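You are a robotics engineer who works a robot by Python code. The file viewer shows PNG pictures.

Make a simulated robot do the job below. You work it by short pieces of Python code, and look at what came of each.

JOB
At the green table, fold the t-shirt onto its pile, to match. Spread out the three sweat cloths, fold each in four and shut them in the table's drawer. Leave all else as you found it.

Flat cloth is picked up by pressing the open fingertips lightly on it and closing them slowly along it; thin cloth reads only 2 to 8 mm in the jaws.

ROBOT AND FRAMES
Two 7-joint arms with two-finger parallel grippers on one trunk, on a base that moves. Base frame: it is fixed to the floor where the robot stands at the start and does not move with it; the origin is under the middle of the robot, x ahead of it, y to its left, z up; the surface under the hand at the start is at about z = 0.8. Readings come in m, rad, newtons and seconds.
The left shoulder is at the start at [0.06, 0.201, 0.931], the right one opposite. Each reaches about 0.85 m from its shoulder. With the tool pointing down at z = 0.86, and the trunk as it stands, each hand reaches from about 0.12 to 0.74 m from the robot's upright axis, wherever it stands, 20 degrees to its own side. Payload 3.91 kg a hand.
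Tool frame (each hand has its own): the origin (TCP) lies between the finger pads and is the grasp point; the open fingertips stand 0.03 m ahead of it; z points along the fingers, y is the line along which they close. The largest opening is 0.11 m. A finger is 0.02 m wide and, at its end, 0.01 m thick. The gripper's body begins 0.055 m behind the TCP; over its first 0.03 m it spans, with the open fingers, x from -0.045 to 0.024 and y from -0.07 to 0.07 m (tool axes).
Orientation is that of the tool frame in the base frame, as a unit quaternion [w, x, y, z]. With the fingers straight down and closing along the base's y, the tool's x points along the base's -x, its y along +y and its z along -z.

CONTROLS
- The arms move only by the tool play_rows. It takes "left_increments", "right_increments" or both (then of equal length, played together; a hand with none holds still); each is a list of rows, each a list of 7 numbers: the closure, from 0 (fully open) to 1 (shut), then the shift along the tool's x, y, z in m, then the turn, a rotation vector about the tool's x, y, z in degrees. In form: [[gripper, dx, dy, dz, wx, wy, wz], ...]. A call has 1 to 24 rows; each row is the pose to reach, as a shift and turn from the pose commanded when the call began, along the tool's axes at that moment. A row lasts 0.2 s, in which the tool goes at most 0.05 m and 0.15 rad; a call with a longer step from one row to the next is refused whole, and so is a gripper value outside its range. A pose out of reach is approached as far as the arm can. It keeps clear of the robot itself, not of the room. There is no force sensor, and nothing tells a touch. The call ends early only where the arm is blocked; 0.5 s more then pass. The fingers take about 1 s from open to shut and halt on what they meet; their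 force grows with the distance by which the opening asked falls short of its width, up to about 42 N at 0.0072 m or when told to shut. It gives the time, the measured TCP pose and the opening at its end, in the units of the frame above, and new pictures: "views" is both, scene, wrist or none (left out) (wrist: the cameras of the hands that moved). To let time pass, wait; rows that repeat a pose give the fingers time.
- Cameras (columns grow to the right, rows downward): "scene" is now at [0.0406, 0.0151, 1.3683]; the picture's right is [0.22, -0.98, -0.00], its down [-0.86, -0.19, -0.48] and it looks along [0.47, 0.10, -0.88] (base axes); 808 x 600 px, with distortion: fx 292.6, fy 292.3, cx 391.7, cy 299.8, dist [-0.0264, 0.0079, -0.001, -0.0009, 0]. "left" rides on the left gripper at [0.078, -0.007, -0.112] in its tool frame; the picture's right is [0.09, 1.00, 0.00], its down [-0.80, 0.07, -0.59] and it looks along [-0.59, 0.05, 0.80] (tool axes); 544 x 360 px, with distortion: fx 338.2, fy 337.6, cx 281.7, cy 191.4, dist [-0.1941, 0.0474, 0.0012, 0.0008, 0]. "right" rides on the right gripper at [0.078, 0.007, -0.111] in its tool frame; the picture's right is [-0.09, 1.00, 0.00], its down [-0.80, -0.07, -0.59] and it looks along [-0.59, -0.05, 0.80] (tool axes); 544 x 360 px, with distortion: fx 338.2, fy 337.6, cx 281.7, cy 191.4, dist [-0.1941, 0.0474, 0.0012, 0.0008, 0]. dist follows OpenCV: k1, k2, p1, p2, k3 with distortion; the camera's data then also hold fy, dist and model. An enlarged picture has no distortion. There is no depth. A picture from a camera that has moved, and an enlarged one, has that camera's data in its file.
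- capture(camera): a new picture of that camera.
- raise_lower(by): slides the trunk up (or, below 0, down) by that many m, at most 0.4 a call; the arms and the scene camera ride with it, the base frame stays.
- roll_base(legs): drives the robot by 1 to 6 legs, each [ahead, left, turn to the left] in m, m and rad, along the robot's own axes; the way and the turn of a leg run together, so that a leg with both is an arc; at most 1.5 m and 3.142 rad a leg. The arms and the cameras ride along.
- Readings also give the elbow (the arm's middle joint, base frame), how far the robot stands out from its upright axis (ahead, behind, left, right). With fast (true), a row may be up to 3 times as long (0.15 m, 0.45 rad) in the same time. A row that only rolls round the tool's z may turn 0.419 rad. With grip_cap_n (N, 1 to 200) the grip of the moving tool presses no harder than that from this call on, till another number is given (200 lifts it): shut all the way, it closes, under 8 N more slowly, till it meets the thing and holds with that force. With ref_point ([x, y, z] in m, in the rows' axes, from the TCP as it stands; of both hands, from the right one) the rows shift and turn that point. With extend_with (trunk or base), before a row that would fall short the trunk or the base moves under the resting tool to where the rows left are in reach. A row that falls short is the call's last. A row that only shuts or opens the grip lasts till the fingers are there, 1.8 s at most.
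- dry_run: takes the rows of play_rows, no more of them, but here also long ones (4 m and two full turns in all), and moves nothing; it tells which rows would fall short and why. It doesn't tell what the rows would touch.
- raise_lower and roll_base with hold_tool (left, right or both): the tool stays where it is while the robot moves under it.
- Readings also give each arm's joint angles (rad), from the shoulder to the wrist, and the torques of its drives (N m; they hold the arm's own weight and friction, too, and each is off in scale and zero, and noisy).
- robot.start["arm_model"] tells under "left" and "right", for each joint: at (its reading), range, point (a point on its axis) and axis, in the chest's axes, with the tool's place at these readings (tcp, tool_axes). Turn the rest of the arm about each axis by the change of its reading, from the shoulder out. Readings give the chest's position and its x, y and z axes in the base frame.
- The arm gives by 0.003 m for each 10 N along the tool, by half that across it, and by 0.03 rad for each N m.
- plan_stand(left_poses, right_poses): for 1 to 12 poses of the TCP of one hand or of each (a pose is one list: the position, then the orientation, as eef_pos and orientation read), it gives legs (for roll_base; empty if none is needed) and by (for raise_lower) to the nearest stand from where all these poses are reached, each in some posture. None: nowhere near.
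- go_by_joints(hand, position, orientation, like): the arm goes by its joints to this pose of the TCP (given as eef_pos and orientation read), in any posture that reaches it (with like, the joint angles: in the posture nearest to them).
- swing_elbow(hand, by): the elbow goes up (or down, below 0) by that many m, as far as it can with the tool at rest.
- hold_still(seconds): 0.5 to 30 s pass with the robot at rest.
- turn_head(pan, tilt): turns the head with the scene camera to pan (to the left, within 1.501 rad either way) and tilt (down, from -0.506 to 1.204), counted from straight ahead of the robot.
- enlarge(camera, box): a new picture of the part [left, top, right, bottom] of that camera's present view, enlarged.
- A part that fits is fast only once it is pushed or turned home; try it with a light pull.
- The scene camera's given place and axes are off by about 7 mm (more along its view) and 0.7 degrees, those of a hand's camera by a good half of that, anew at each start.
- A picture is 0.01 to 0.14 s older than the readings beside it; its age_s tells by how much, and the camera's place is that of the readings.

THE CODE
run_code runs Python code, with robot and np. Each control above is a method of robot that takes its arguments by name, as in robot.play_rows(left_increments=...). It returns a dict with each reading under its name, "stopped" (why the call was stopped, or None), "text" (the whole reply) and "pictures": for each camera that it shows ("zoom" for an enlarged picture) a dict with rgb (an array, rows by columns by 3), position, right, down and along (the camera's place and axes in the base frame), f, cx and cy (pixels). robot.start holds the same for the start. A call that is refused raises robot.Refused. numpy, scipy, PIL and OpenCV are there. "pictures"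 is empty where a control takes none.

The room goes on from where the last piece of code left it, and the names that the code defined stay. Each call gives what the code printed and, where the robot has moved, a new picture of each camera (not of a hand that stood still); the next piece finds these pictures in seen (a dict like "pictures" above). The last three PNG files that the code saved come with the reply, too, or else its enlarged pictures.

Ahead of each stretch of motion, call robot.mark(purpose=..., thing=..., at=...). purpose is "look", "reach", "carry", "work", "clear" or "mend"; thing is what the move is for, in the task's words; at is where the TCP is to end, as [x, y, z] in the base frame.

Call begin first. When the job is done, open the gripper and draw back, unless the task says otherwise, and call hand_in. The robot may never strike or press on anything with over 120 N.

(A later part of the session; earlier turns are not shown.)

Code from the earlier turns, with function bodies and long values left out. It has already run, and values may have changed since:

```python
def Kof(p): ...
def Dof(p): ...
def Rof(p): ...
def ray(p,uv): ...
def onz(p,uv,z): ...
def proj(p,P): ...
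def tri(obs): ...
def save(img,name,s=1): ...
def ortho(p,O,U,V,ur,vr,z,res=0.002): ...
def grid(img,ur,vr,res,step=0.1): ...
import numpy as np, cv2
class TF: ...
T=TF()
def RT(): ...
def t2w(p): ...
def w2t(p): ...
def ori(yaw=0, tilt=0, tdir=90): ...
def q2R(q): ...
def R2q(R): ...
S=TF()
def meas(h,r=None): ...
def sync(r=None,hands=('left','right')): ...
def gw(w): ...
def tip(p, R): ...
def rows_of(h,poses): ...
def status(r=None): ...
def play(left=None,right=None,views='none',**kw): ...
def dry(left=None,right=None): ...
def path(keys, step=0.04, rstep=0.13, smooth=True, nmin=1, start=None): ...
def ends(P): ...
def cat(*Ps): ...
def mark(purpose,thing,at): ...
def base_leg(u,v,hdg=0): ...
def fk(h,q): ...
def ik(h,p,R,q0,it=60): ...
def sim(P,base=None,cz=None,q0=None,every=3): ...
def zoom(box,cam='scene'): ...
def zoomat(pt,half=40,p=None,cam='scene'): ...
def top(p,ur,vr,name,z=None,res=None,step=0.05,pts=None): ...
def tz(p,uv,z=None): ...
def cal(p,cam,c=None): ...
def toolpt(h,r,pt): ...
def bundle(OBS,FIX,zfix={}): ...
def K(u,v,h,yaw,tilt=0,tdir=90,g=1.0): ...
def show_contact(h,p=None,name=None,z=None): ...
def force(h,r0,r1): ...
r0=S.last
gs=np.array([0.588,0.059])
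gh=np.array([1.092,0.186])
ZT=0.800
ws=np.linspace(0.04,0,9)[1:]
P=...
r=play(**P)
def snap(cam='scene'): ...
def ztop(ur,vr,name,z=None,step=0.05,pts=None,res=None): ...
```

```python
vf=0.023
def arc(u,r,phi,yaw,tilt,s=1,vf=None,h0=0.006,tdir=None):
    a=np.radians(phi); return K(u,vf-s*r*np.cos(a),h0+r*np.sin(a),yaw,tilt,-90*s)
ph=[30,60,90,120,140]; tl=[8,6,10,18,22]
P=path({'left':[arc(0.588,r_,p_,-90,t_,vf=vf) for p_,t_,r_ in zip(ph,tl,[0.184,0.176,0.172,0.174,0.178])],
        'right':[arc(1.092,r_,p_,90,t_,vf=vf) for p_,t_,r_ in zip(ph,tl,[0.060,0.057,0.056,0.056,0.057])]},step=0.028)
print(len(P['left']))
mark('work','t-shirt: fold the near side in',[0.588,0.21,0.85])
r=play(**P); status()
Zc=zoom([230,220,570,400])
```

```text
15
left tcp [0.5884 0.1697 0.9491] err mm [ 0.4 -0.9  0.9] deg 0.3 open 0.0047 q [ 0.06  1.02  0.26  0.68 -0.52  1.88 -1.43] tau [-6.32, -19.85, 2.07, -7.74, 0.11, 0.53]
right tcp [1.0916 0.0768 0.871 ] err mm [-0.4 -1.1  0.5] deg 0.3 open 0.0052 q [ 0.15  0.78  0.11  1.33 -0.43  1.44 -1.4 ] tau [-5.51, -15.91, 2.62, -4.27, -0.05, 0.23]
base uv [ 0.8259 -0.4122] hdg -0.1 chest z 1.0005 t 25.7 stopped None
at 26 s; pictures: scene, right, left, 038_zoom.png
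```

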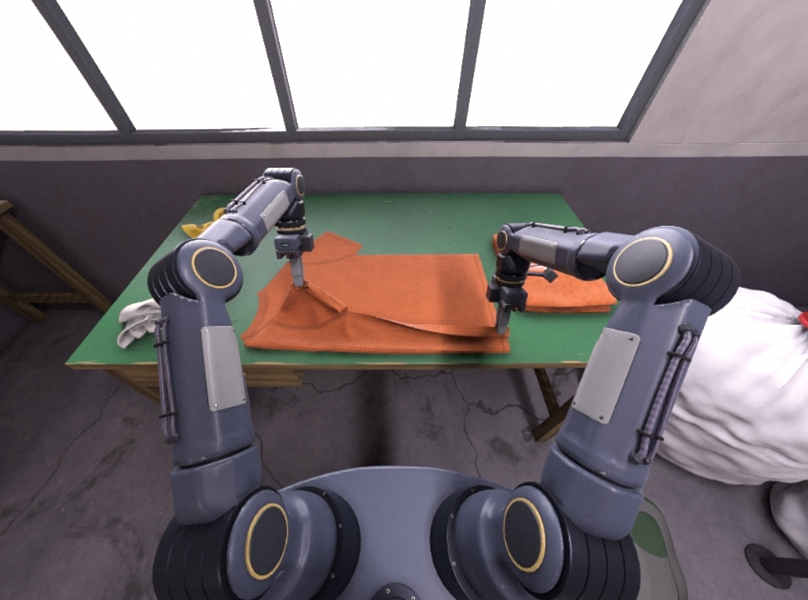

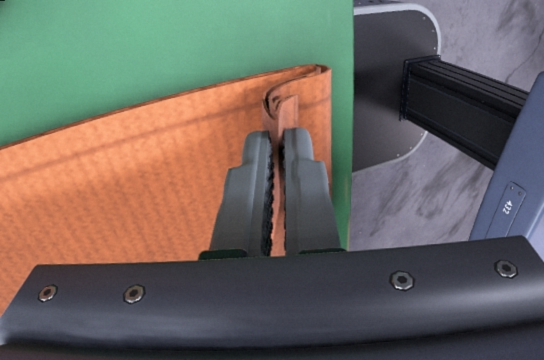

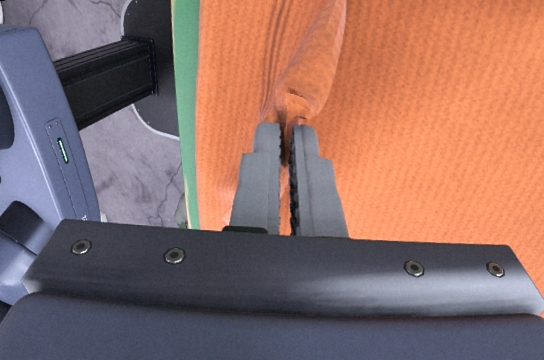

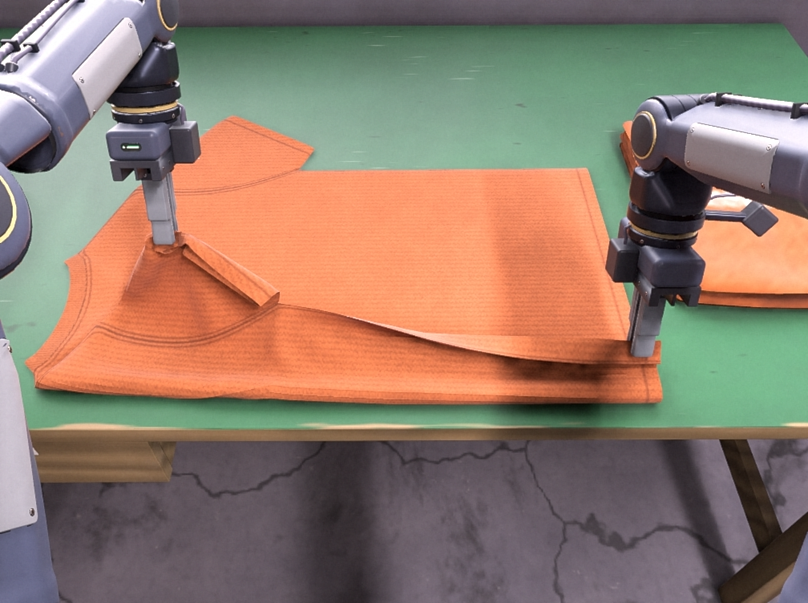

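```python
top(cal(Zc,'scene'),(0.35,1.2),(-0.05,0.58),'t.png',z=0.805)
Zr=zoom([220,30,400,150],'right'); save(Zr['rgb'],'r.png',1.5)
Zl=zoom([200,20,400,150],'left'); save(Zl['rgb'],'l.png',1.5)
```

```text
at 26 s; pictures: t.png, r.png, l.png
```

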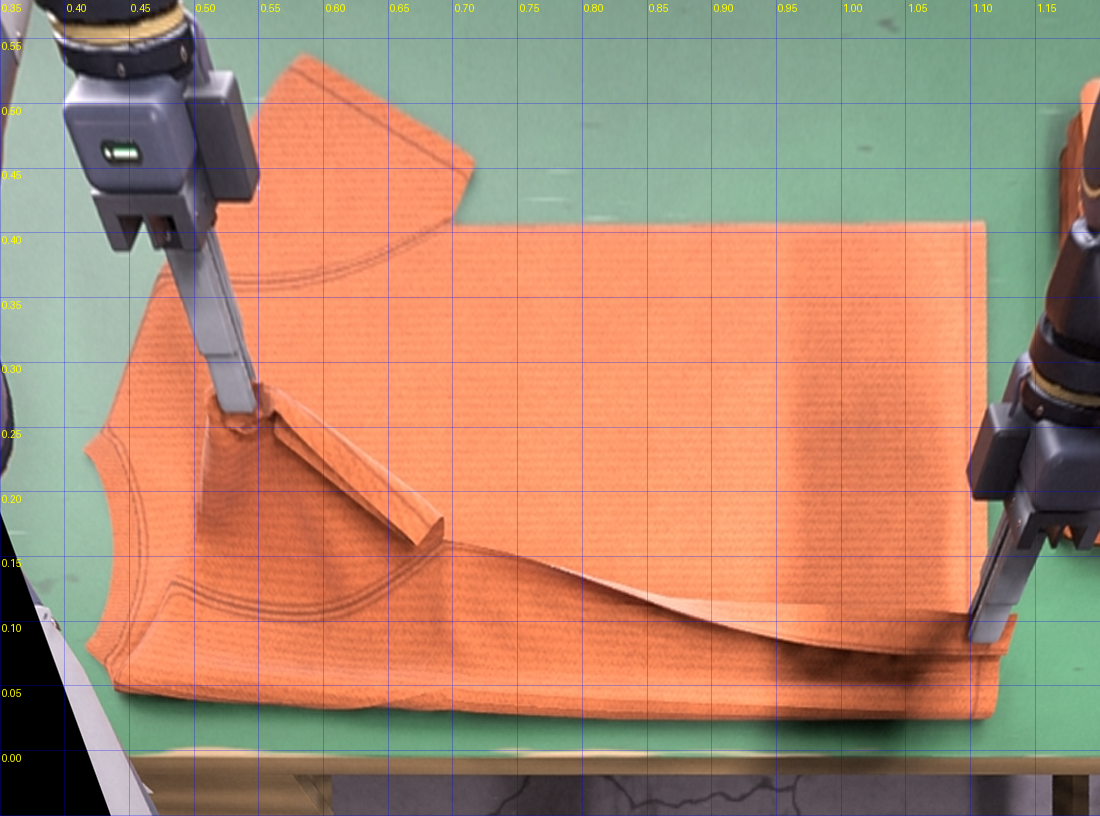

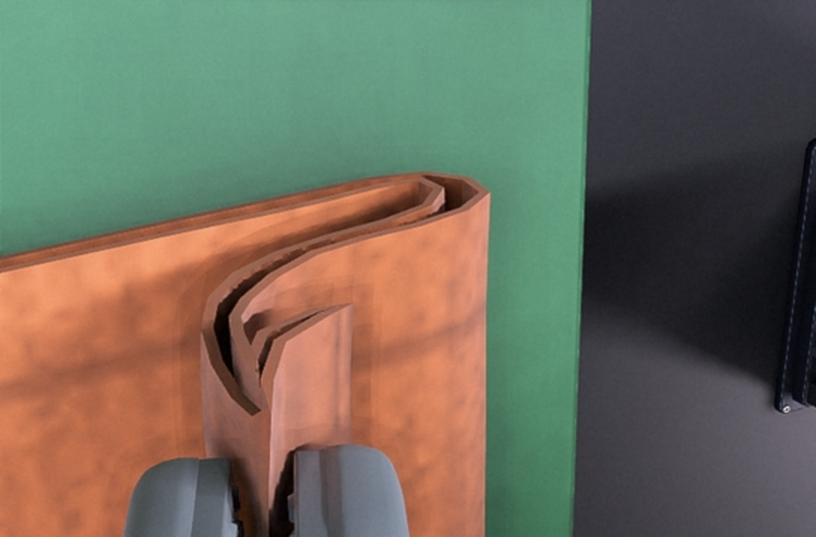

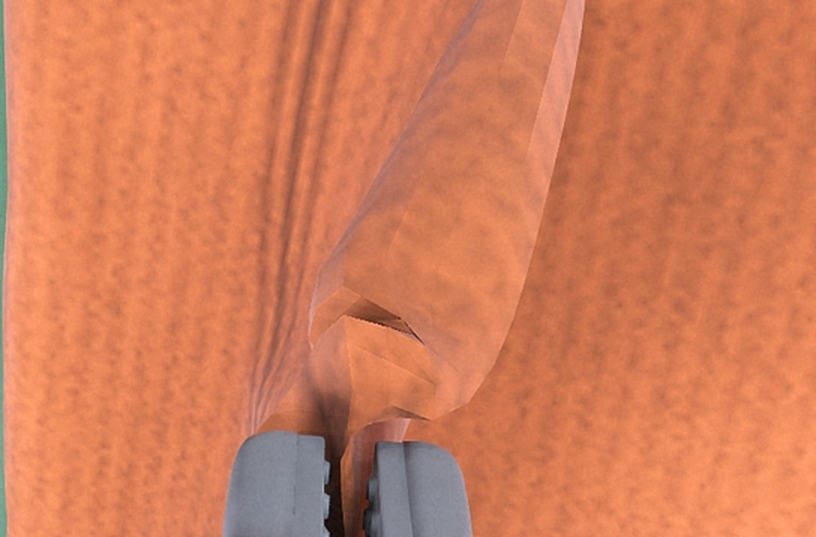

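```python
p=snap()
for z in (0.79,0.81,0.83):
    pts=tz(p,[(400,466),(350,469),(300,483),(450,470),(495,485)],z)-[0.826,-0.4122,0]
    print(z,np.round(pts[:,:2],3).tolist())
pr=snap('right'); pl=snap('left')
print('table edge',tz(p,[(150,363),(400,363),(560,362)],0.8)[:,:2].tolist(), tz(pr,[(354,20),(351,180)],0.8)[:,:2].tolist())
fin=path({'left':[K(0.588,0.2,0.06,-90,32,-90),K(0.588,0.228,0.016,-90,40,-90)],'right':[K(1.092,0.078,0.03,90,32,-90),K(1.092,0.087,0.016,90,40,-90)]})
far=path({'left':[K(0.585,0.3,0.06,-90),K(0.585,0.513,0.0,-90)],'right':[K(1.092,0.2,0.06,90),K(1.092,0.385,0.0,90)]},start=ends(fin))
sim(cat(fin,far),base=(0.80,-0.225,-12),every=5)
```

```text
0.79 [[0.009, 0.187], [-0.091, 0.182], [-0.186, 0.158], [0.109, 0.18], [0.193, 0.153]]
0.81 [[0.009, 0.184], [-0.088, 0.178], [-0.181, 0.155], [0.105, 0.176], [0.187, 0.15]]
0.83 [[0.008, 0.18], [-0.086, 0.175], [-0.175, 0.152], [0.102, 0.172], [0.181, 0.147]]
table edge [[0.2115236102813735, 0.0015479652610590562], [0.8392070077539681, 0.0015719691907224065], [1.2379562365050898, 0.000772945540274051]] [[1.1348500717732035, -0.0013138108393269976], [1.027022923335245, -0.0004976898784548075]]
left 0 [0.588 0.19  0.921] [ 0.37  0.44  0.25  1.73 -0.38  1.44 -1.26] elbow [0.49 0.03 1.27] 
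left 5 [0.587 0.255 0.868] [ 0.37  0.68  0.22  1.5  -0.44  1.43 -1.28] elbow [0.5  0.1  1.22] 
left 10 [0.585 0.338 0.885] [ 0.35  0.6   0.24  1.51 -0.55  1.06 -1.24] elbow [0.5  0.08 1.24] 
left 15 [0.585 0.513 0.83 ] [ 0.26  1.28  0.23  0.33 -0.56  1.48 -1.53] elbow [0.57 0.2  1.06] 
right 0 [1.092 0.085 0.865] [ 0.08  0.6   0.15  1.83 -0.48  1.28 -1.36] elbow [ 1.16 -0.05  1.26] 
right 5 [1.092 0.13  0.868] [ 0.05  0.7   0.16  1.65 -0.47  1.37 -1.37] elbow [ 1.15 -0.02  1.24] 
right 10 [1.092 0.242 0.885] [ 0.04  0.68  0.19  1.53 -0.55  1.05 -1.36] elbow [ 1.15 -0.02  1.25] 
right 15 [1.092 0.385 0.83 ] [-0.02  1.18  0.19  0.77 -0.55  1.28 -1.5 ] elbow [1.11 0.09 1.12]
at 26 s; pictures: none, as the robot has not moved
```

```python
mark('work','t-shirt: fold the near side in',[0.588,0.235,0.84])
r=robot.roll_base(legs=[base_leg(0.80,-0.226,-12)],hold_tool='both'); S.last=r; status(); sync(r)
assert not r['stopped']
P=path({'left':[K(0.588,0.2,0.06,-90,32,-90),K(0.588,0.228,0.016,-90,42,-90)],'right':[K(1.090,0.078,0.03,90,32,-90),K(1.090,0.088,0.016,90,42,-90)]},step=0.025)
r=play(**P); status()
Zc=ztop((0.35,1.2),(-0.05,0.58),'t.png',z=0.805)
```

```text
left tcp [0.584  0.1692 0.9495] err mm [-4.  -1.4  1.3] deg 0.3 open 0.0047 q [ 0.33  0.28  0.24  1.83 -0.35  1.42 -1.26] tau [-3.39, -11.6, 2.14, -7.02, 0.17, 0.58]
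right tcp [1.0882 0.0816 0.8713] err mm [-3.8  3.7  0.8] deg 0.3 open 0.0052 q [ 0.09  0.52  0.16  1.91 -0.49  1.21 -1.35] tau [-4.17, -11.27, 2.4, -3.16, 0.05, 0.39]
base uv [ 0.797  -0.2242] hdg -11.2 chest z 1.0005 t 32.1 stopped stopped in leg 1: the robot was blocked; the commanded pose is now the measured one
Traceback (most recent call last):
  File "code20", line 4, in <module>
    assert not r['stopped']
           ^^^^^^^^^^^^^^^^
AssertionError
at 32 s; pictures: scene, right, left
```

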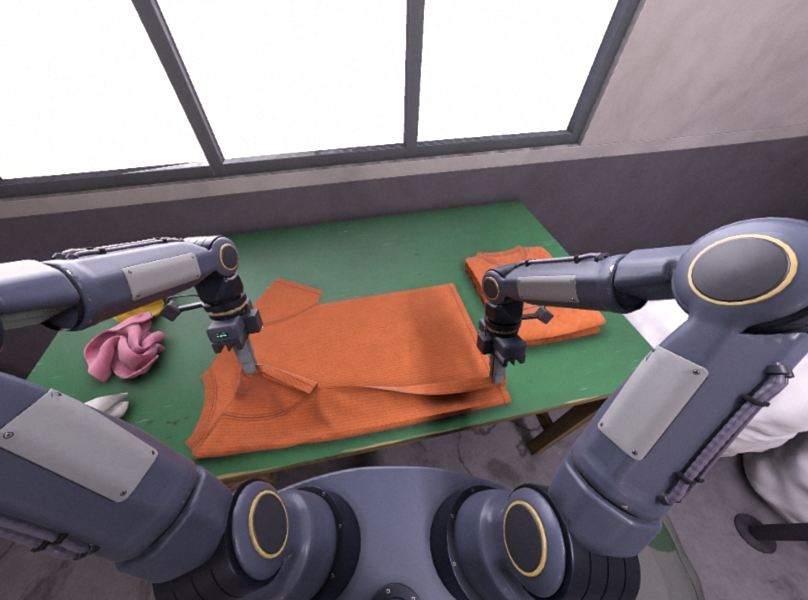

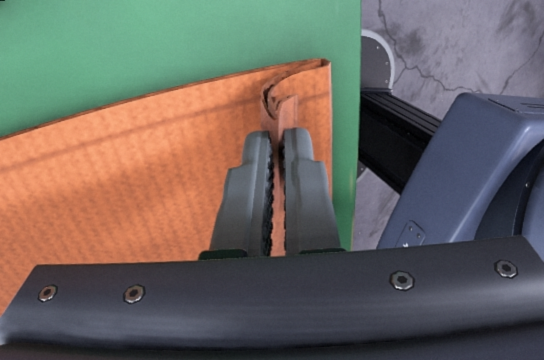

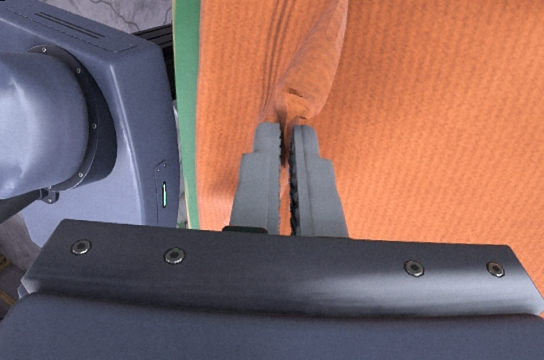

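```python
print(r['text'])
Zc=zoom([150,400,560,600]); Zl=zoom([60,40,300,260],'left')
p=snap()
print('table edge',tz(p,[(220,478),(420,436),(600,399)],0.8)[:,:2].tolist())
Zr=zoom([320,0,544,260],'right')
```

```text
clock: 32.1
left_eef_pos: [0.5406, -0.2131, 0.9495]
left_orientation: [-0.151, 0.774, 0.604, -0.117]
left_opening: 0.0047
left_joint angles: [0.333, 0.283, 0.243, 1.831, -0.354, 1.415, -1.265]
left_joint torques: [-3.39, -11.6, 2.14, -7.02, 0.17, 0.58, -0.15]
left_elbow: [0.389, -0.08, 1.295]
right_eef_pos: [0.3305, -0.6798, 0.8713]
right_orientation: [-0.117, -0.604, 0.774, 0.15]
right_opening: 0.0052
right_joint angles: [0.089, 0.517, 0.162, 1.909, -0.487, 1.206, -1.349]
right_joint torques: [-4.17, -11.27, 2.4, -3.16, 0.05, 0.39, -0.01]
right_elbow: [0.172, -0.705, 1.272]
trunk travel left (down, up): [-0.445, 0.145]
robot x, y, heading: [0.1066, -0.3218, -0.446]
stands out: [0.49, 0.29, 0.41, 0.38]
chest position: [0.1073, -0.3229, 1.0005]
chest axes: [[0.9001, -0.4356, -0.0017], [0.4356, 0.9001, -0.0002], [0.0016, -0.0006, 1.0]]
head pan, tilt: [-0.002, 0.85]
stopped in leg 1: the robot was blocked; the commanded pose is now the measured one
table edge [[0.4972108415818254, 0.0011597358358416013], [0.8981912650874081, 0.0006152533145674954], [1.3221785464943565, -0.007247693120932662]]
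at 32 s; pictures: 047_zoom.png, 048_zoom.png, 050_zoom.png
```

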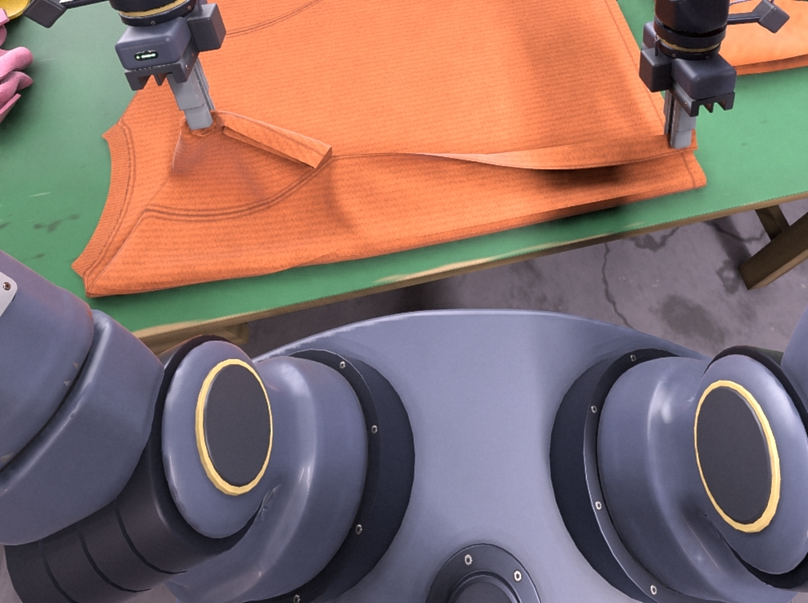

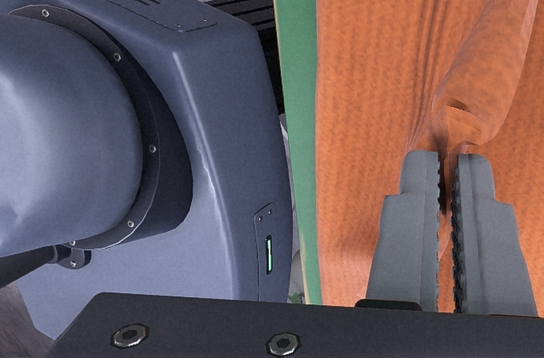

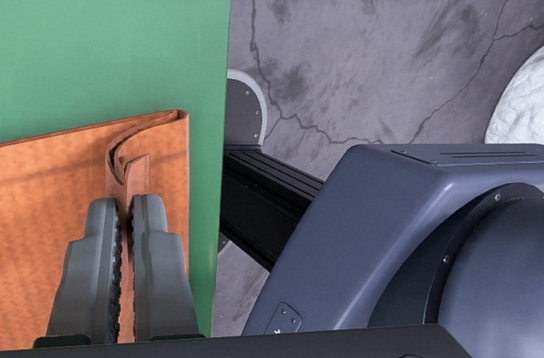

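```python
sync(r)
mark('work','t-shirt: fold the near side in',[0.588,0.25,0.84])
P=path({'left':[K(0.587,0.2,0.06,-90,32,-90),K(0.588,0.228,0.016,-90,42,-90)],'right':[K(1.089,0.080,0.03,90,32,-90),K(1.089,0.089,0.016,90,42,-90)]},step=0.025)
r=play(**P); status()
Zc=ztop((0.35,1.2),(-0.05,0.58),'t.png',z=0.805)
```

```text
left tcp [0.5878 0.2481 0.8385] err mm [-0.2 -0.   0.2] deg 0.1 open 0.0047 q [ 0.34  0.87  0.17  1.34 -0.38  1.65 -1.31] tau [-5.64, -17.39, 2.12, -6.14, 0.14, 0.92]
right tcp [1.0889 0.1087 0.8385] err mm [-0.1 -0.3  0.2] deg 0.3 open 0.005 q [ 0.07  0.85  0.12  1.58 -0.44  1.53 -1.38] tau [-5.28, -14.73, 2.71, -2.65, 0.18, 0.59]
base uv [ 0.797  -0.2242] hdg -11.2 chest z 1.0005 t 33.9 stopped None
at 34 s; pictures: scene, right, left, t.png
```

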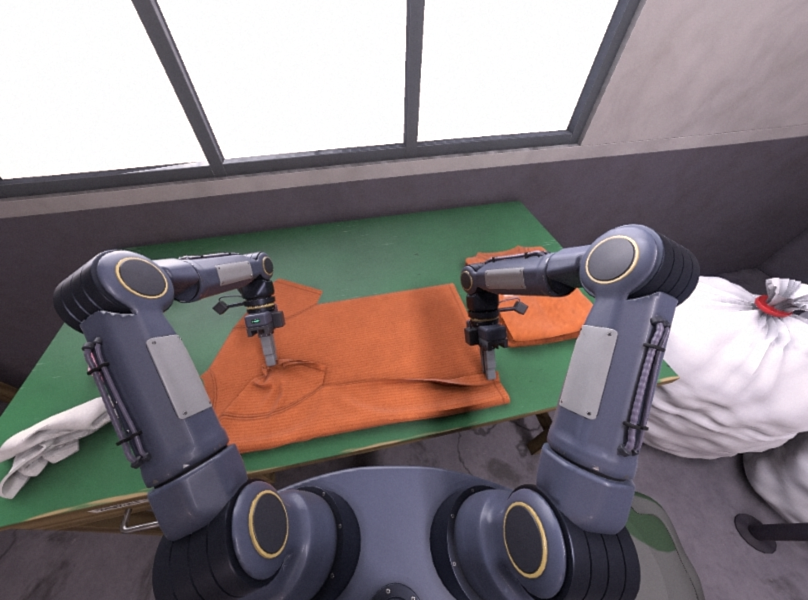

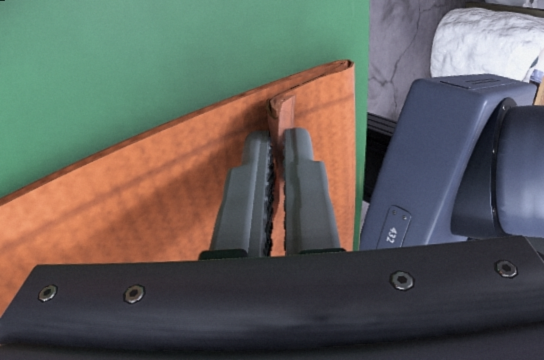

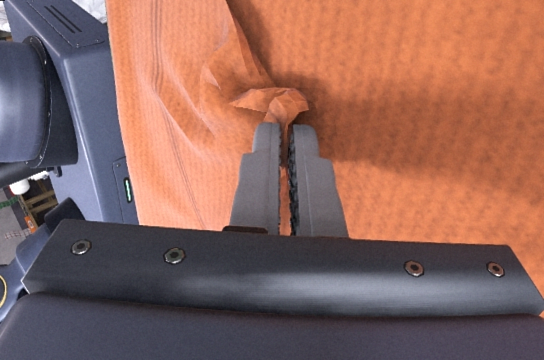

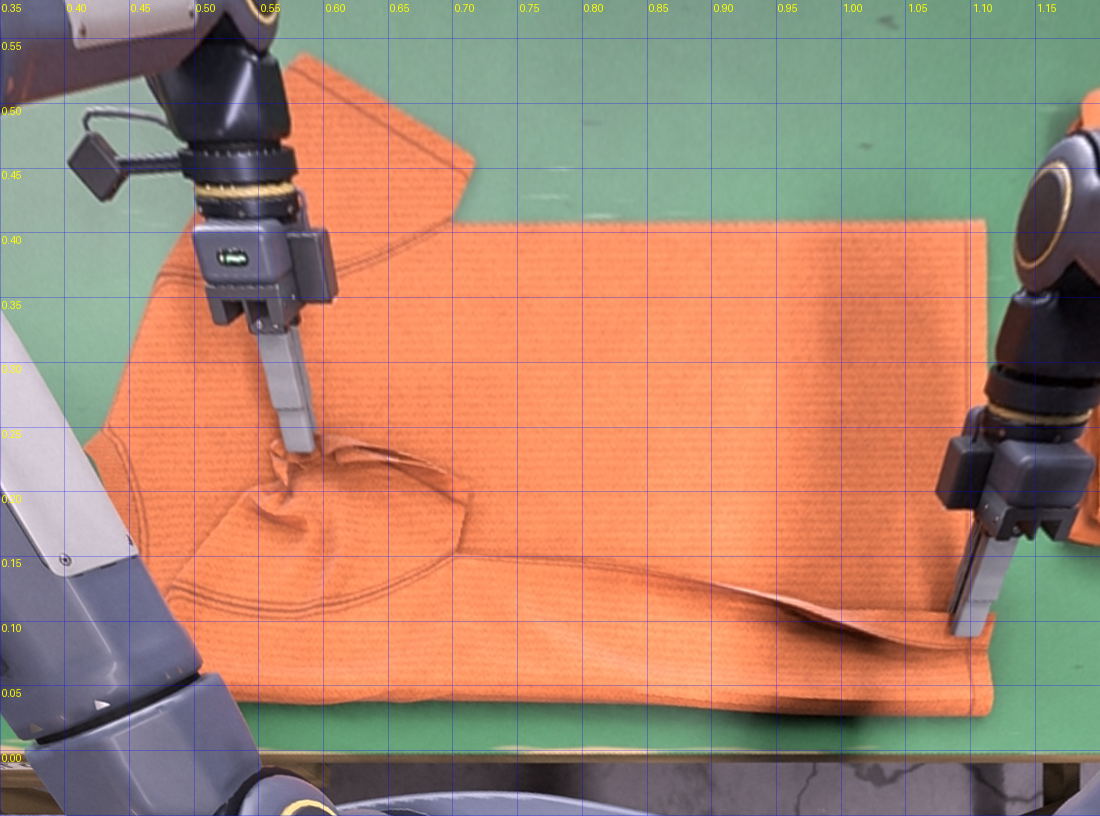

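```python
mark('work','t-shirt: lay the near side flat',[0.590,0.28,0.84])
P=path({'left':[K(0.590,0.258,0.014,-90,42,-90)],'right':[K(1.089,0.100,0.014,90,42,-90)]},step=0.015)
r=play(**P)
Zl=zoom([140,20,420,200],'left'); Zr=zoom([180,30,400,180],'right'); Zc=zoom([200,330,520,450])
```

```text
at 36 s; pictures: scene, right, left, 056_zoom.png, 057_zoom.png, 058_zoom.png
```

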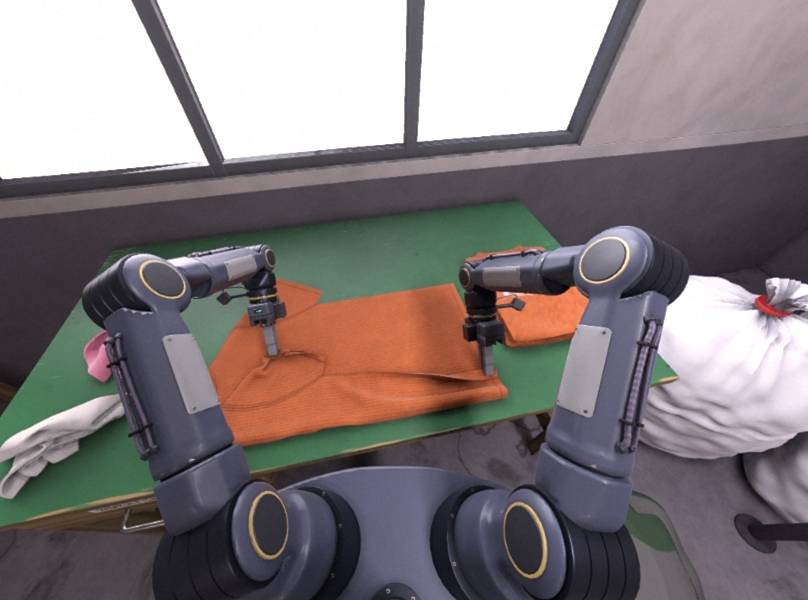

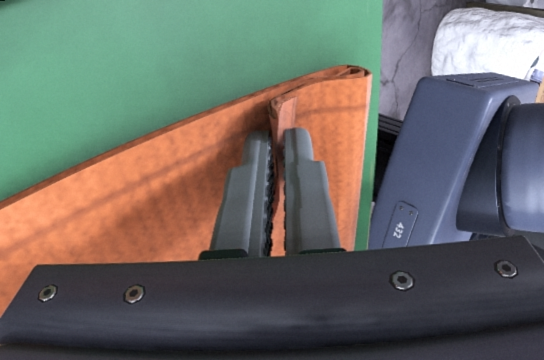

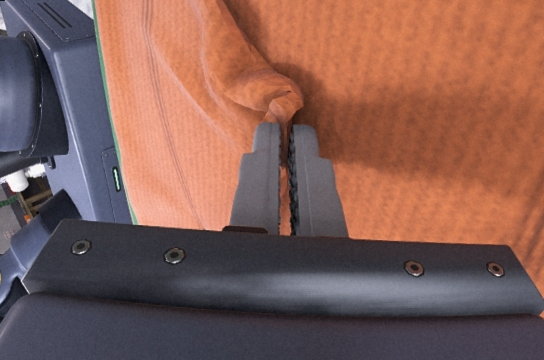

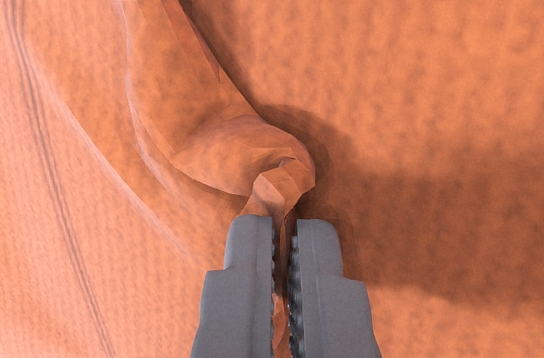

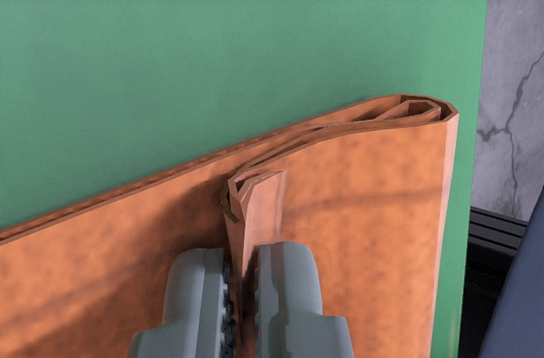

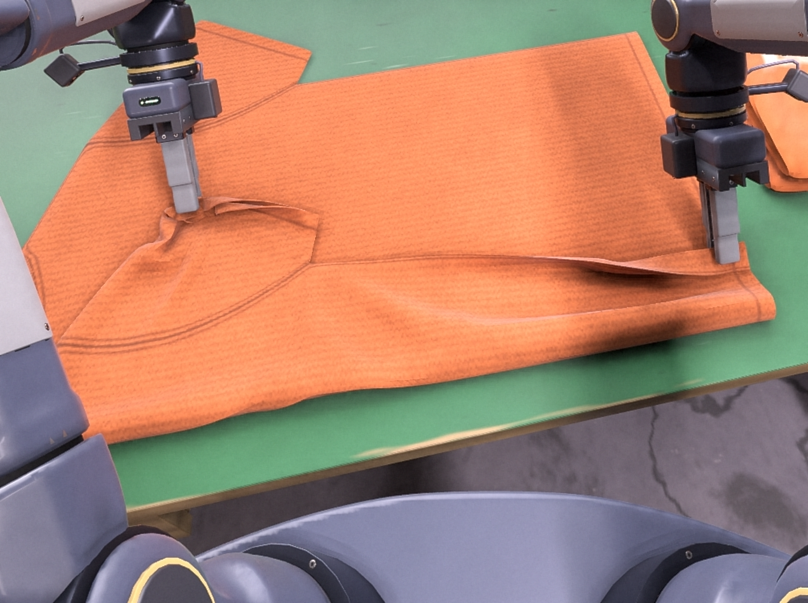

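```python
Zc=ztop((0.35,1.2),(-0.05,0.58),'t.png',z=0.805)
```

```text
at 36 s; pictures: t.png
```

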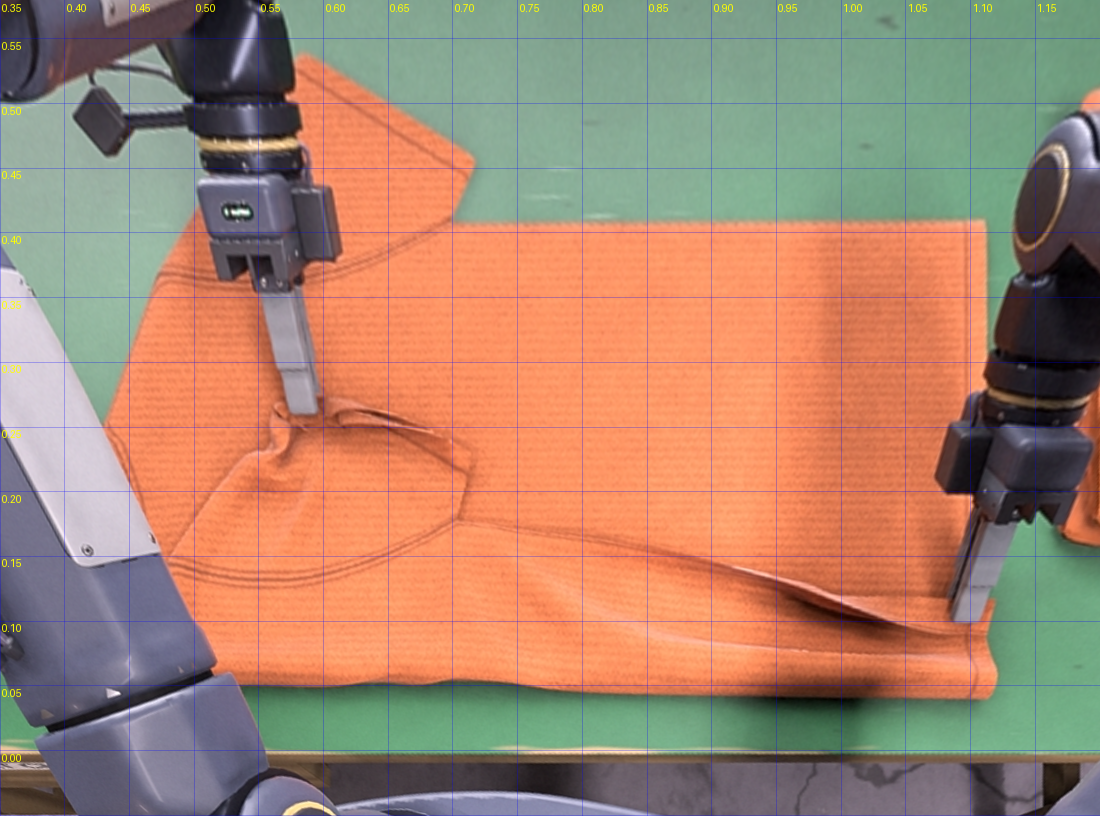

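```python
Lk=[(0.15,0.11),(0.055,0.185),(0.012,0.170),(0.04,0.150),(0.10,0.10),(0.16,0.045),(0.200,0.016)]
Rk=[(0.062,0.048),(0.028,0.068),(0.006,0.060),(0.02,0.054),(0.043,0.040),(0.064,0.026),(0.079,0.016)]
tl=[38,35,35,35,38,42,42]
P=path({'left':[K(0.588,v,h,-90,t,-90) for (v,h),t in zip(Lk,tl)],'right':[K(1.089,v,h,90,t,-90) for (v,h),t in zip(Rk,tl)]},step=0.028)
print(len(P['left'])); d=dry(**P)
if 'every row is in reach' in d['text']:
    mark('mend','t-shirt: near fold',[0.588,0.22,0.84])
    r=play(**P); status()
    Zc=ztop((0.35,1.2),(-0.05,0.58),'t.png',z=0.805)
```

```text
21
every row is in reach
left tcp [0.5881 0.2199 0.8379] err mm [ 0.1 -0.1 -0.4] deg 0.1 open 0.0047 q [ 0.33  0.81  0.14  1.47 -0.36  1.57 -1.3 ] tau [-5.24, -17.42, 2.6, -5.59, 0.19, 0.79]
right tcp [1.089  0.099  0.8384] err mm [ 0.  -0.1  0.1] deg 0.2 open 0.005 q [ 0.08  0.83  0.12  1.62 -0.44  1.51 -1.37] tau [-5.01, -13.86, 2.68, -2.51, 0.14, 0.61]
base uv [ 0.797  -0.2242] hdg -11.2 chest z 1.0005 t 40.7 stopped None
at 41 s; pictures: scene, right, left, t.png
```

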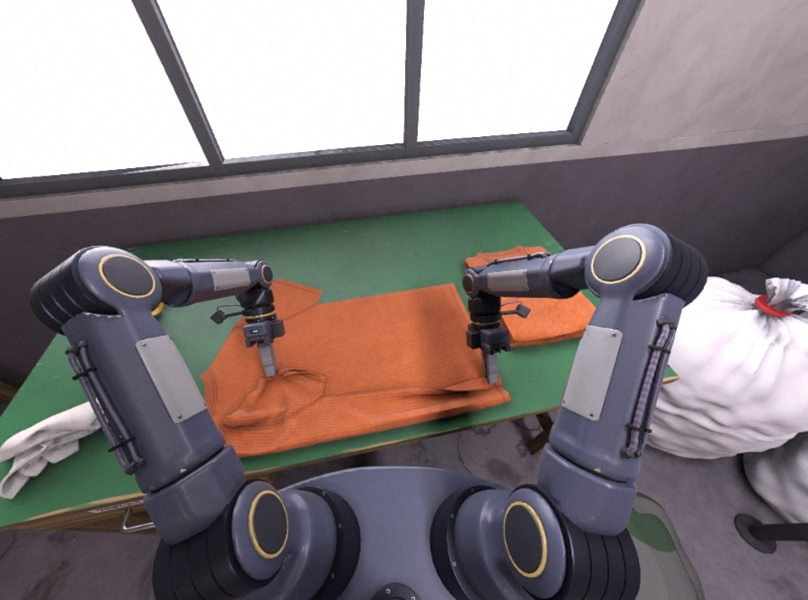

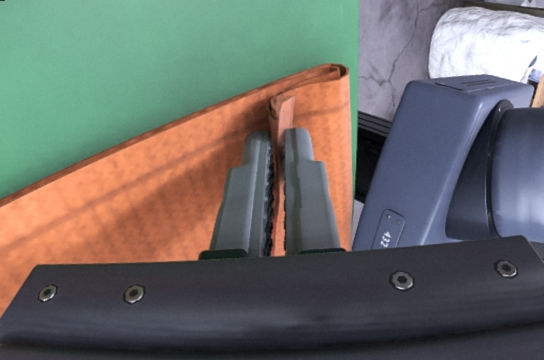

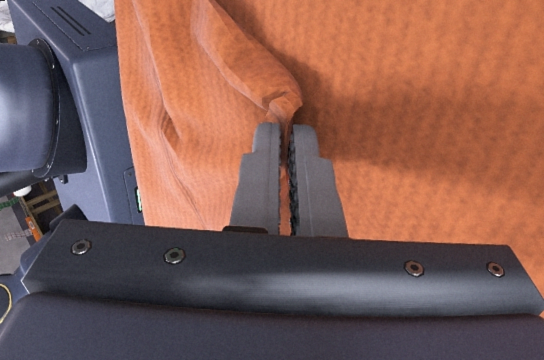

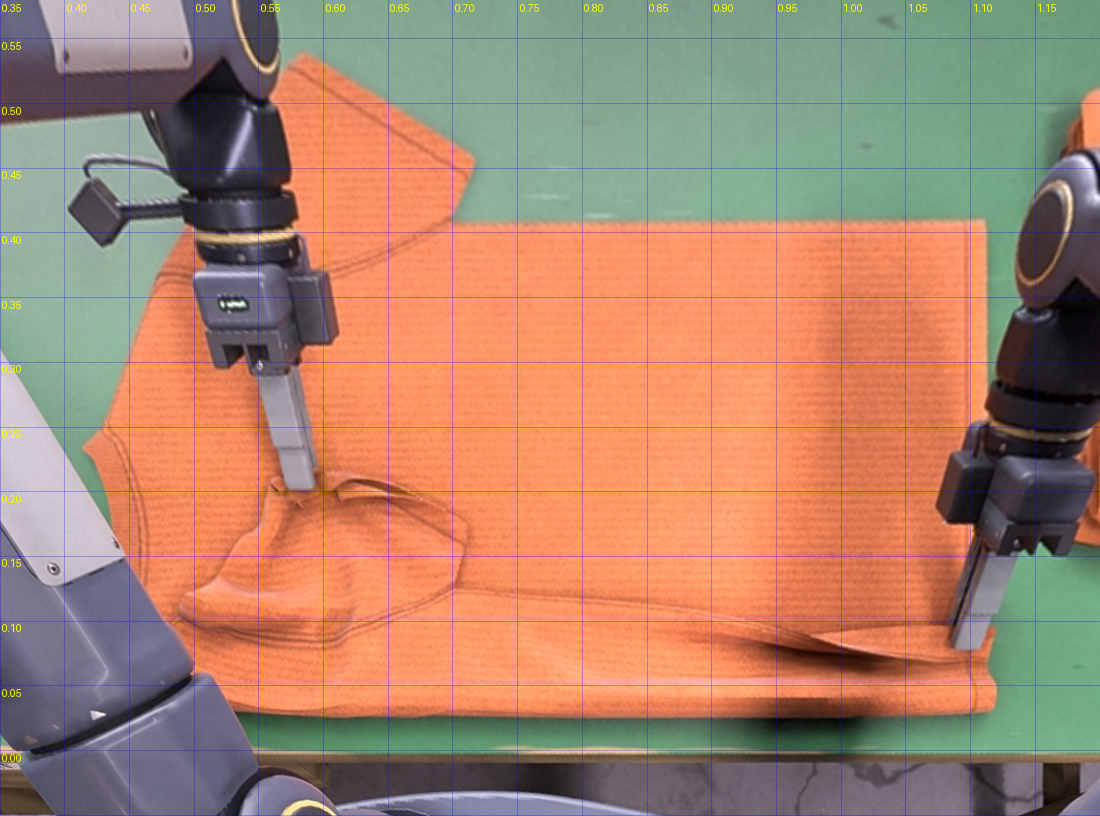

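```python
mark('clear','t-shirt: near side',[0.588,0.25,0.85])
P={'left':[K(0.588,0.208,0.016,-90,42,-90),K(0.588,0.213,0.018,-90,42,-90,gw(0.012)),K(0.588,0.216,0.021,-90,40,-90,gw(0.024)),K(0.588,0.226,0.024,-90,38,-90,gw(0.03)),K(0.588,0.238,0.024,-90,34,-90,gw(0.03))],
   'right':[K(1.089,0.081,0.016,90,42,-90),K(1.089,0.084,0.018,90,42,-90,gw(0.012)),K(1.089,0.087,0.021,90,40,-90,gw(0.024)),K(1.089,0.097,0.024,90,38,-90,gw(0.03)),K(1.089,0.109,0.024,90,34,-90,gw(0.03))]}
r=play(**P); status()
Zc=ztop((0.35,1.2),(-0.05,0.58),'t.png',z=0.805)
```

```text
left tcp [0.5884 0.2554 0.8498] err mm [0.4 0.7 0.9] deg 0.0 open 0.0295 q [ 0.32  0.78  0.16  1.41 -0.39  1.52 -1.31] tau [-4.86, -16.66, 2.47, -6.01, 0.26, 0.73]
right tcp [1.0886 0.1264 0.8491] err mm [-0.4  0.6  0.2] deg 0.3 open 0.0304 q [ 0.06  0.78  0.14  1.6  -0.46  1.45 -1.38] tau [-4.71, -14.76, 2.97, -2.96, 0.11, 0.52]
base uv [ 0.797  -0.2241] hdg -11.2 chest z 1.0005 t 43.0 stopped None
at 43 s; pictures: scene, right, left, t.png
```

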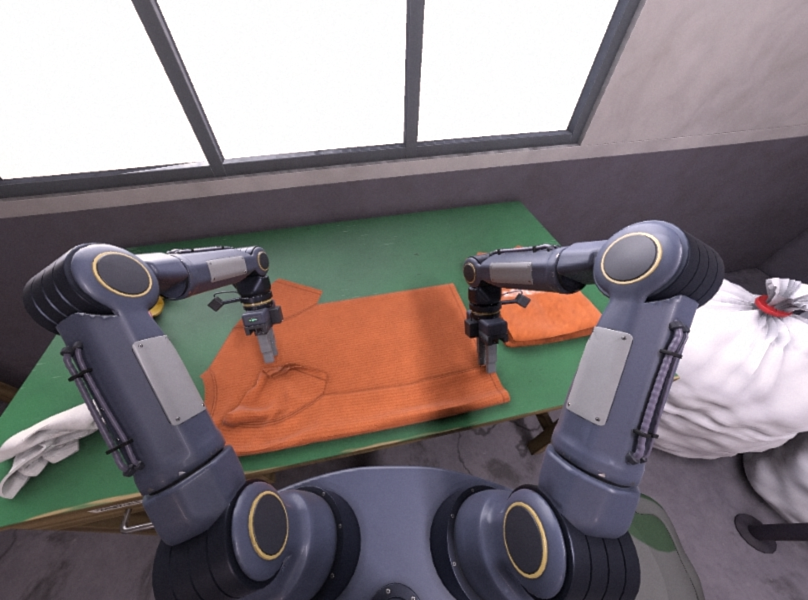

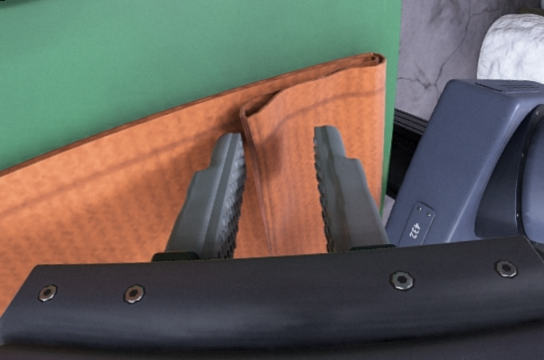

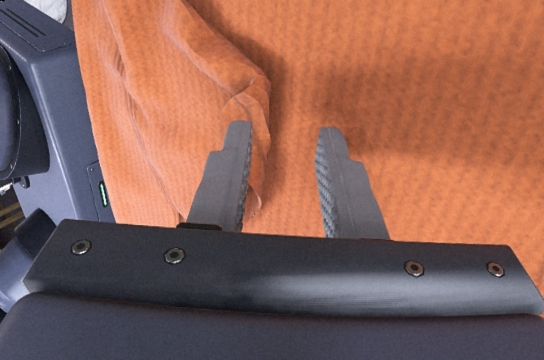

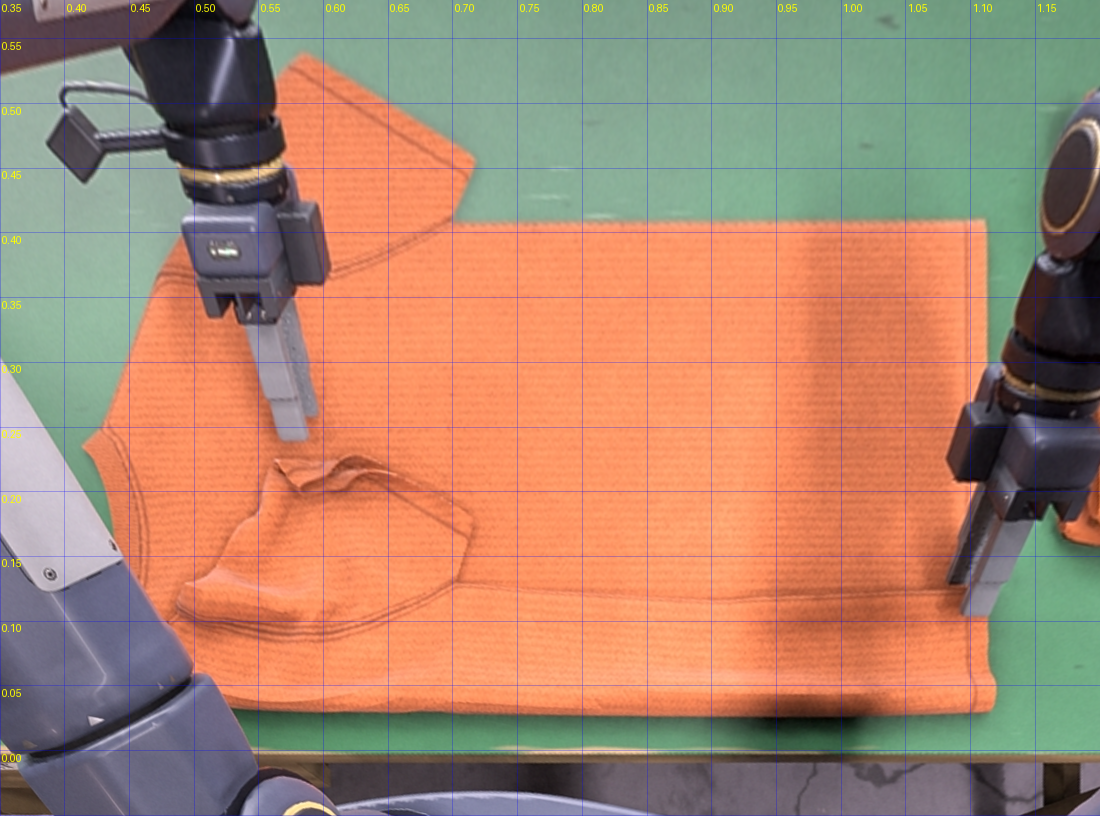

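```python
Zl=zoom([120,0,400,230],'left'); Zr=zoom([200,30,420,180],'right'); Zc=zoom([200,330,360,450])
```

```text
at 43 s; pictures: 071_zoom.png, 072_zoom.png, 073_zoom.png
```

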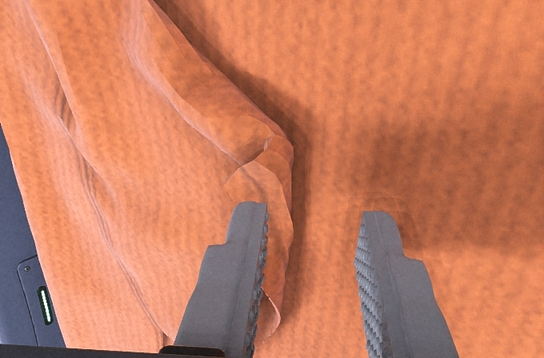

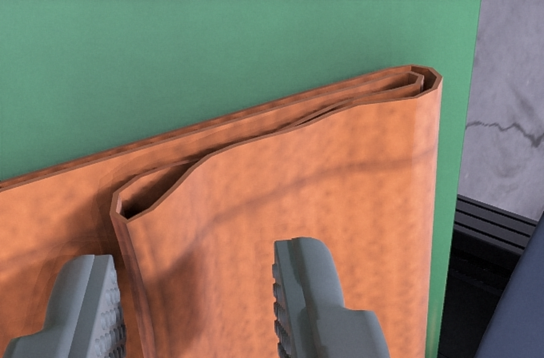

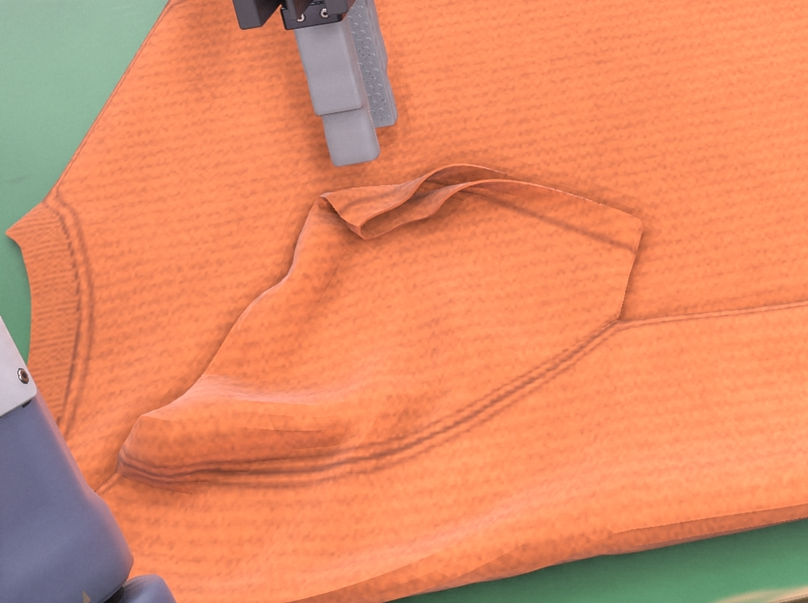

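```python
g3=gw(0.034)
A=path({'left':[K(0.587,0.195,0.036,-90,15,-90,g3),K(0.587,0.166,0.016,-90,0,-90,g3)],'right':[K(1.089,0.14,0.035,90,18,-90,g3),K(1.09,0.18,0.04,90,0,-90,g3)]},step=0.035)
B=path({'left':[K(0.587,0.18,0.012,-90,g=g3),K(0.587,0.27,0.011,-90,g=g3)],'right':[K(1.09,0.195,0.04,90,g=g3),K(1.09,0.28,0.04,90,g=g3)]},step=0.02,start=ends(A))
C=path({'left':[K(0.586,0.33,0.035,-90,g=g3),K(0.585,0.47,0.035,-90,g=g3),K(0.585,0.512,0.014,-90,g=g3)],'right':[K(1.09,0.31,0.04,90,g=g3),K(1.09,0.37,0.03,90,g=g3),K(1.09,0.39,0.014,90,g=g3)]},step=0.04,start=ends(B))
P=cat(A,B,C); print(len(P['left'])); d=dry(**P)
if 'every row is in reach' in d['text']:
    mark('reach','t-shirt: far sleeve and hem corner',[0.585,0.512,0.844])
    r=play(**P); status()
    show_contact('left',name='l.png');show_contact('right',name='r.png')
    Zc=ztop((0.35,1.2),(-0.05,0.58),'t.png',z=0.805)
```

```text
18
every row is in reach
left tcp [0.5849 0.5117 0.8437] err mm [-0.1 -0.3 -0.3] deg 0.2 open 0.0335 q [ 0.24  1.24  0.2   0.37 -0.53  1.48 -1.52] tau [-7.25, -22.28, 0.75, -7.73, -0.03, 0.11]
right tcp [1.0895 0.3898 0.8437] err mm [-0.5 -0.2 -0.3] deg 0.5 open 0.0334 q [-0.02  1.15  0.19  0.77 -0.55  1.31 -1.5 ] tau [-7.12, -19.58, 2.35, -4.8, -0.07, -0.17]
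base uv [ 0.797  -0.2243] hdg -11.2 chest z 1.0003 t 47.1 stopped None
at 47 s; pictures: scene, right, left, l.png, r.png, t.png
```

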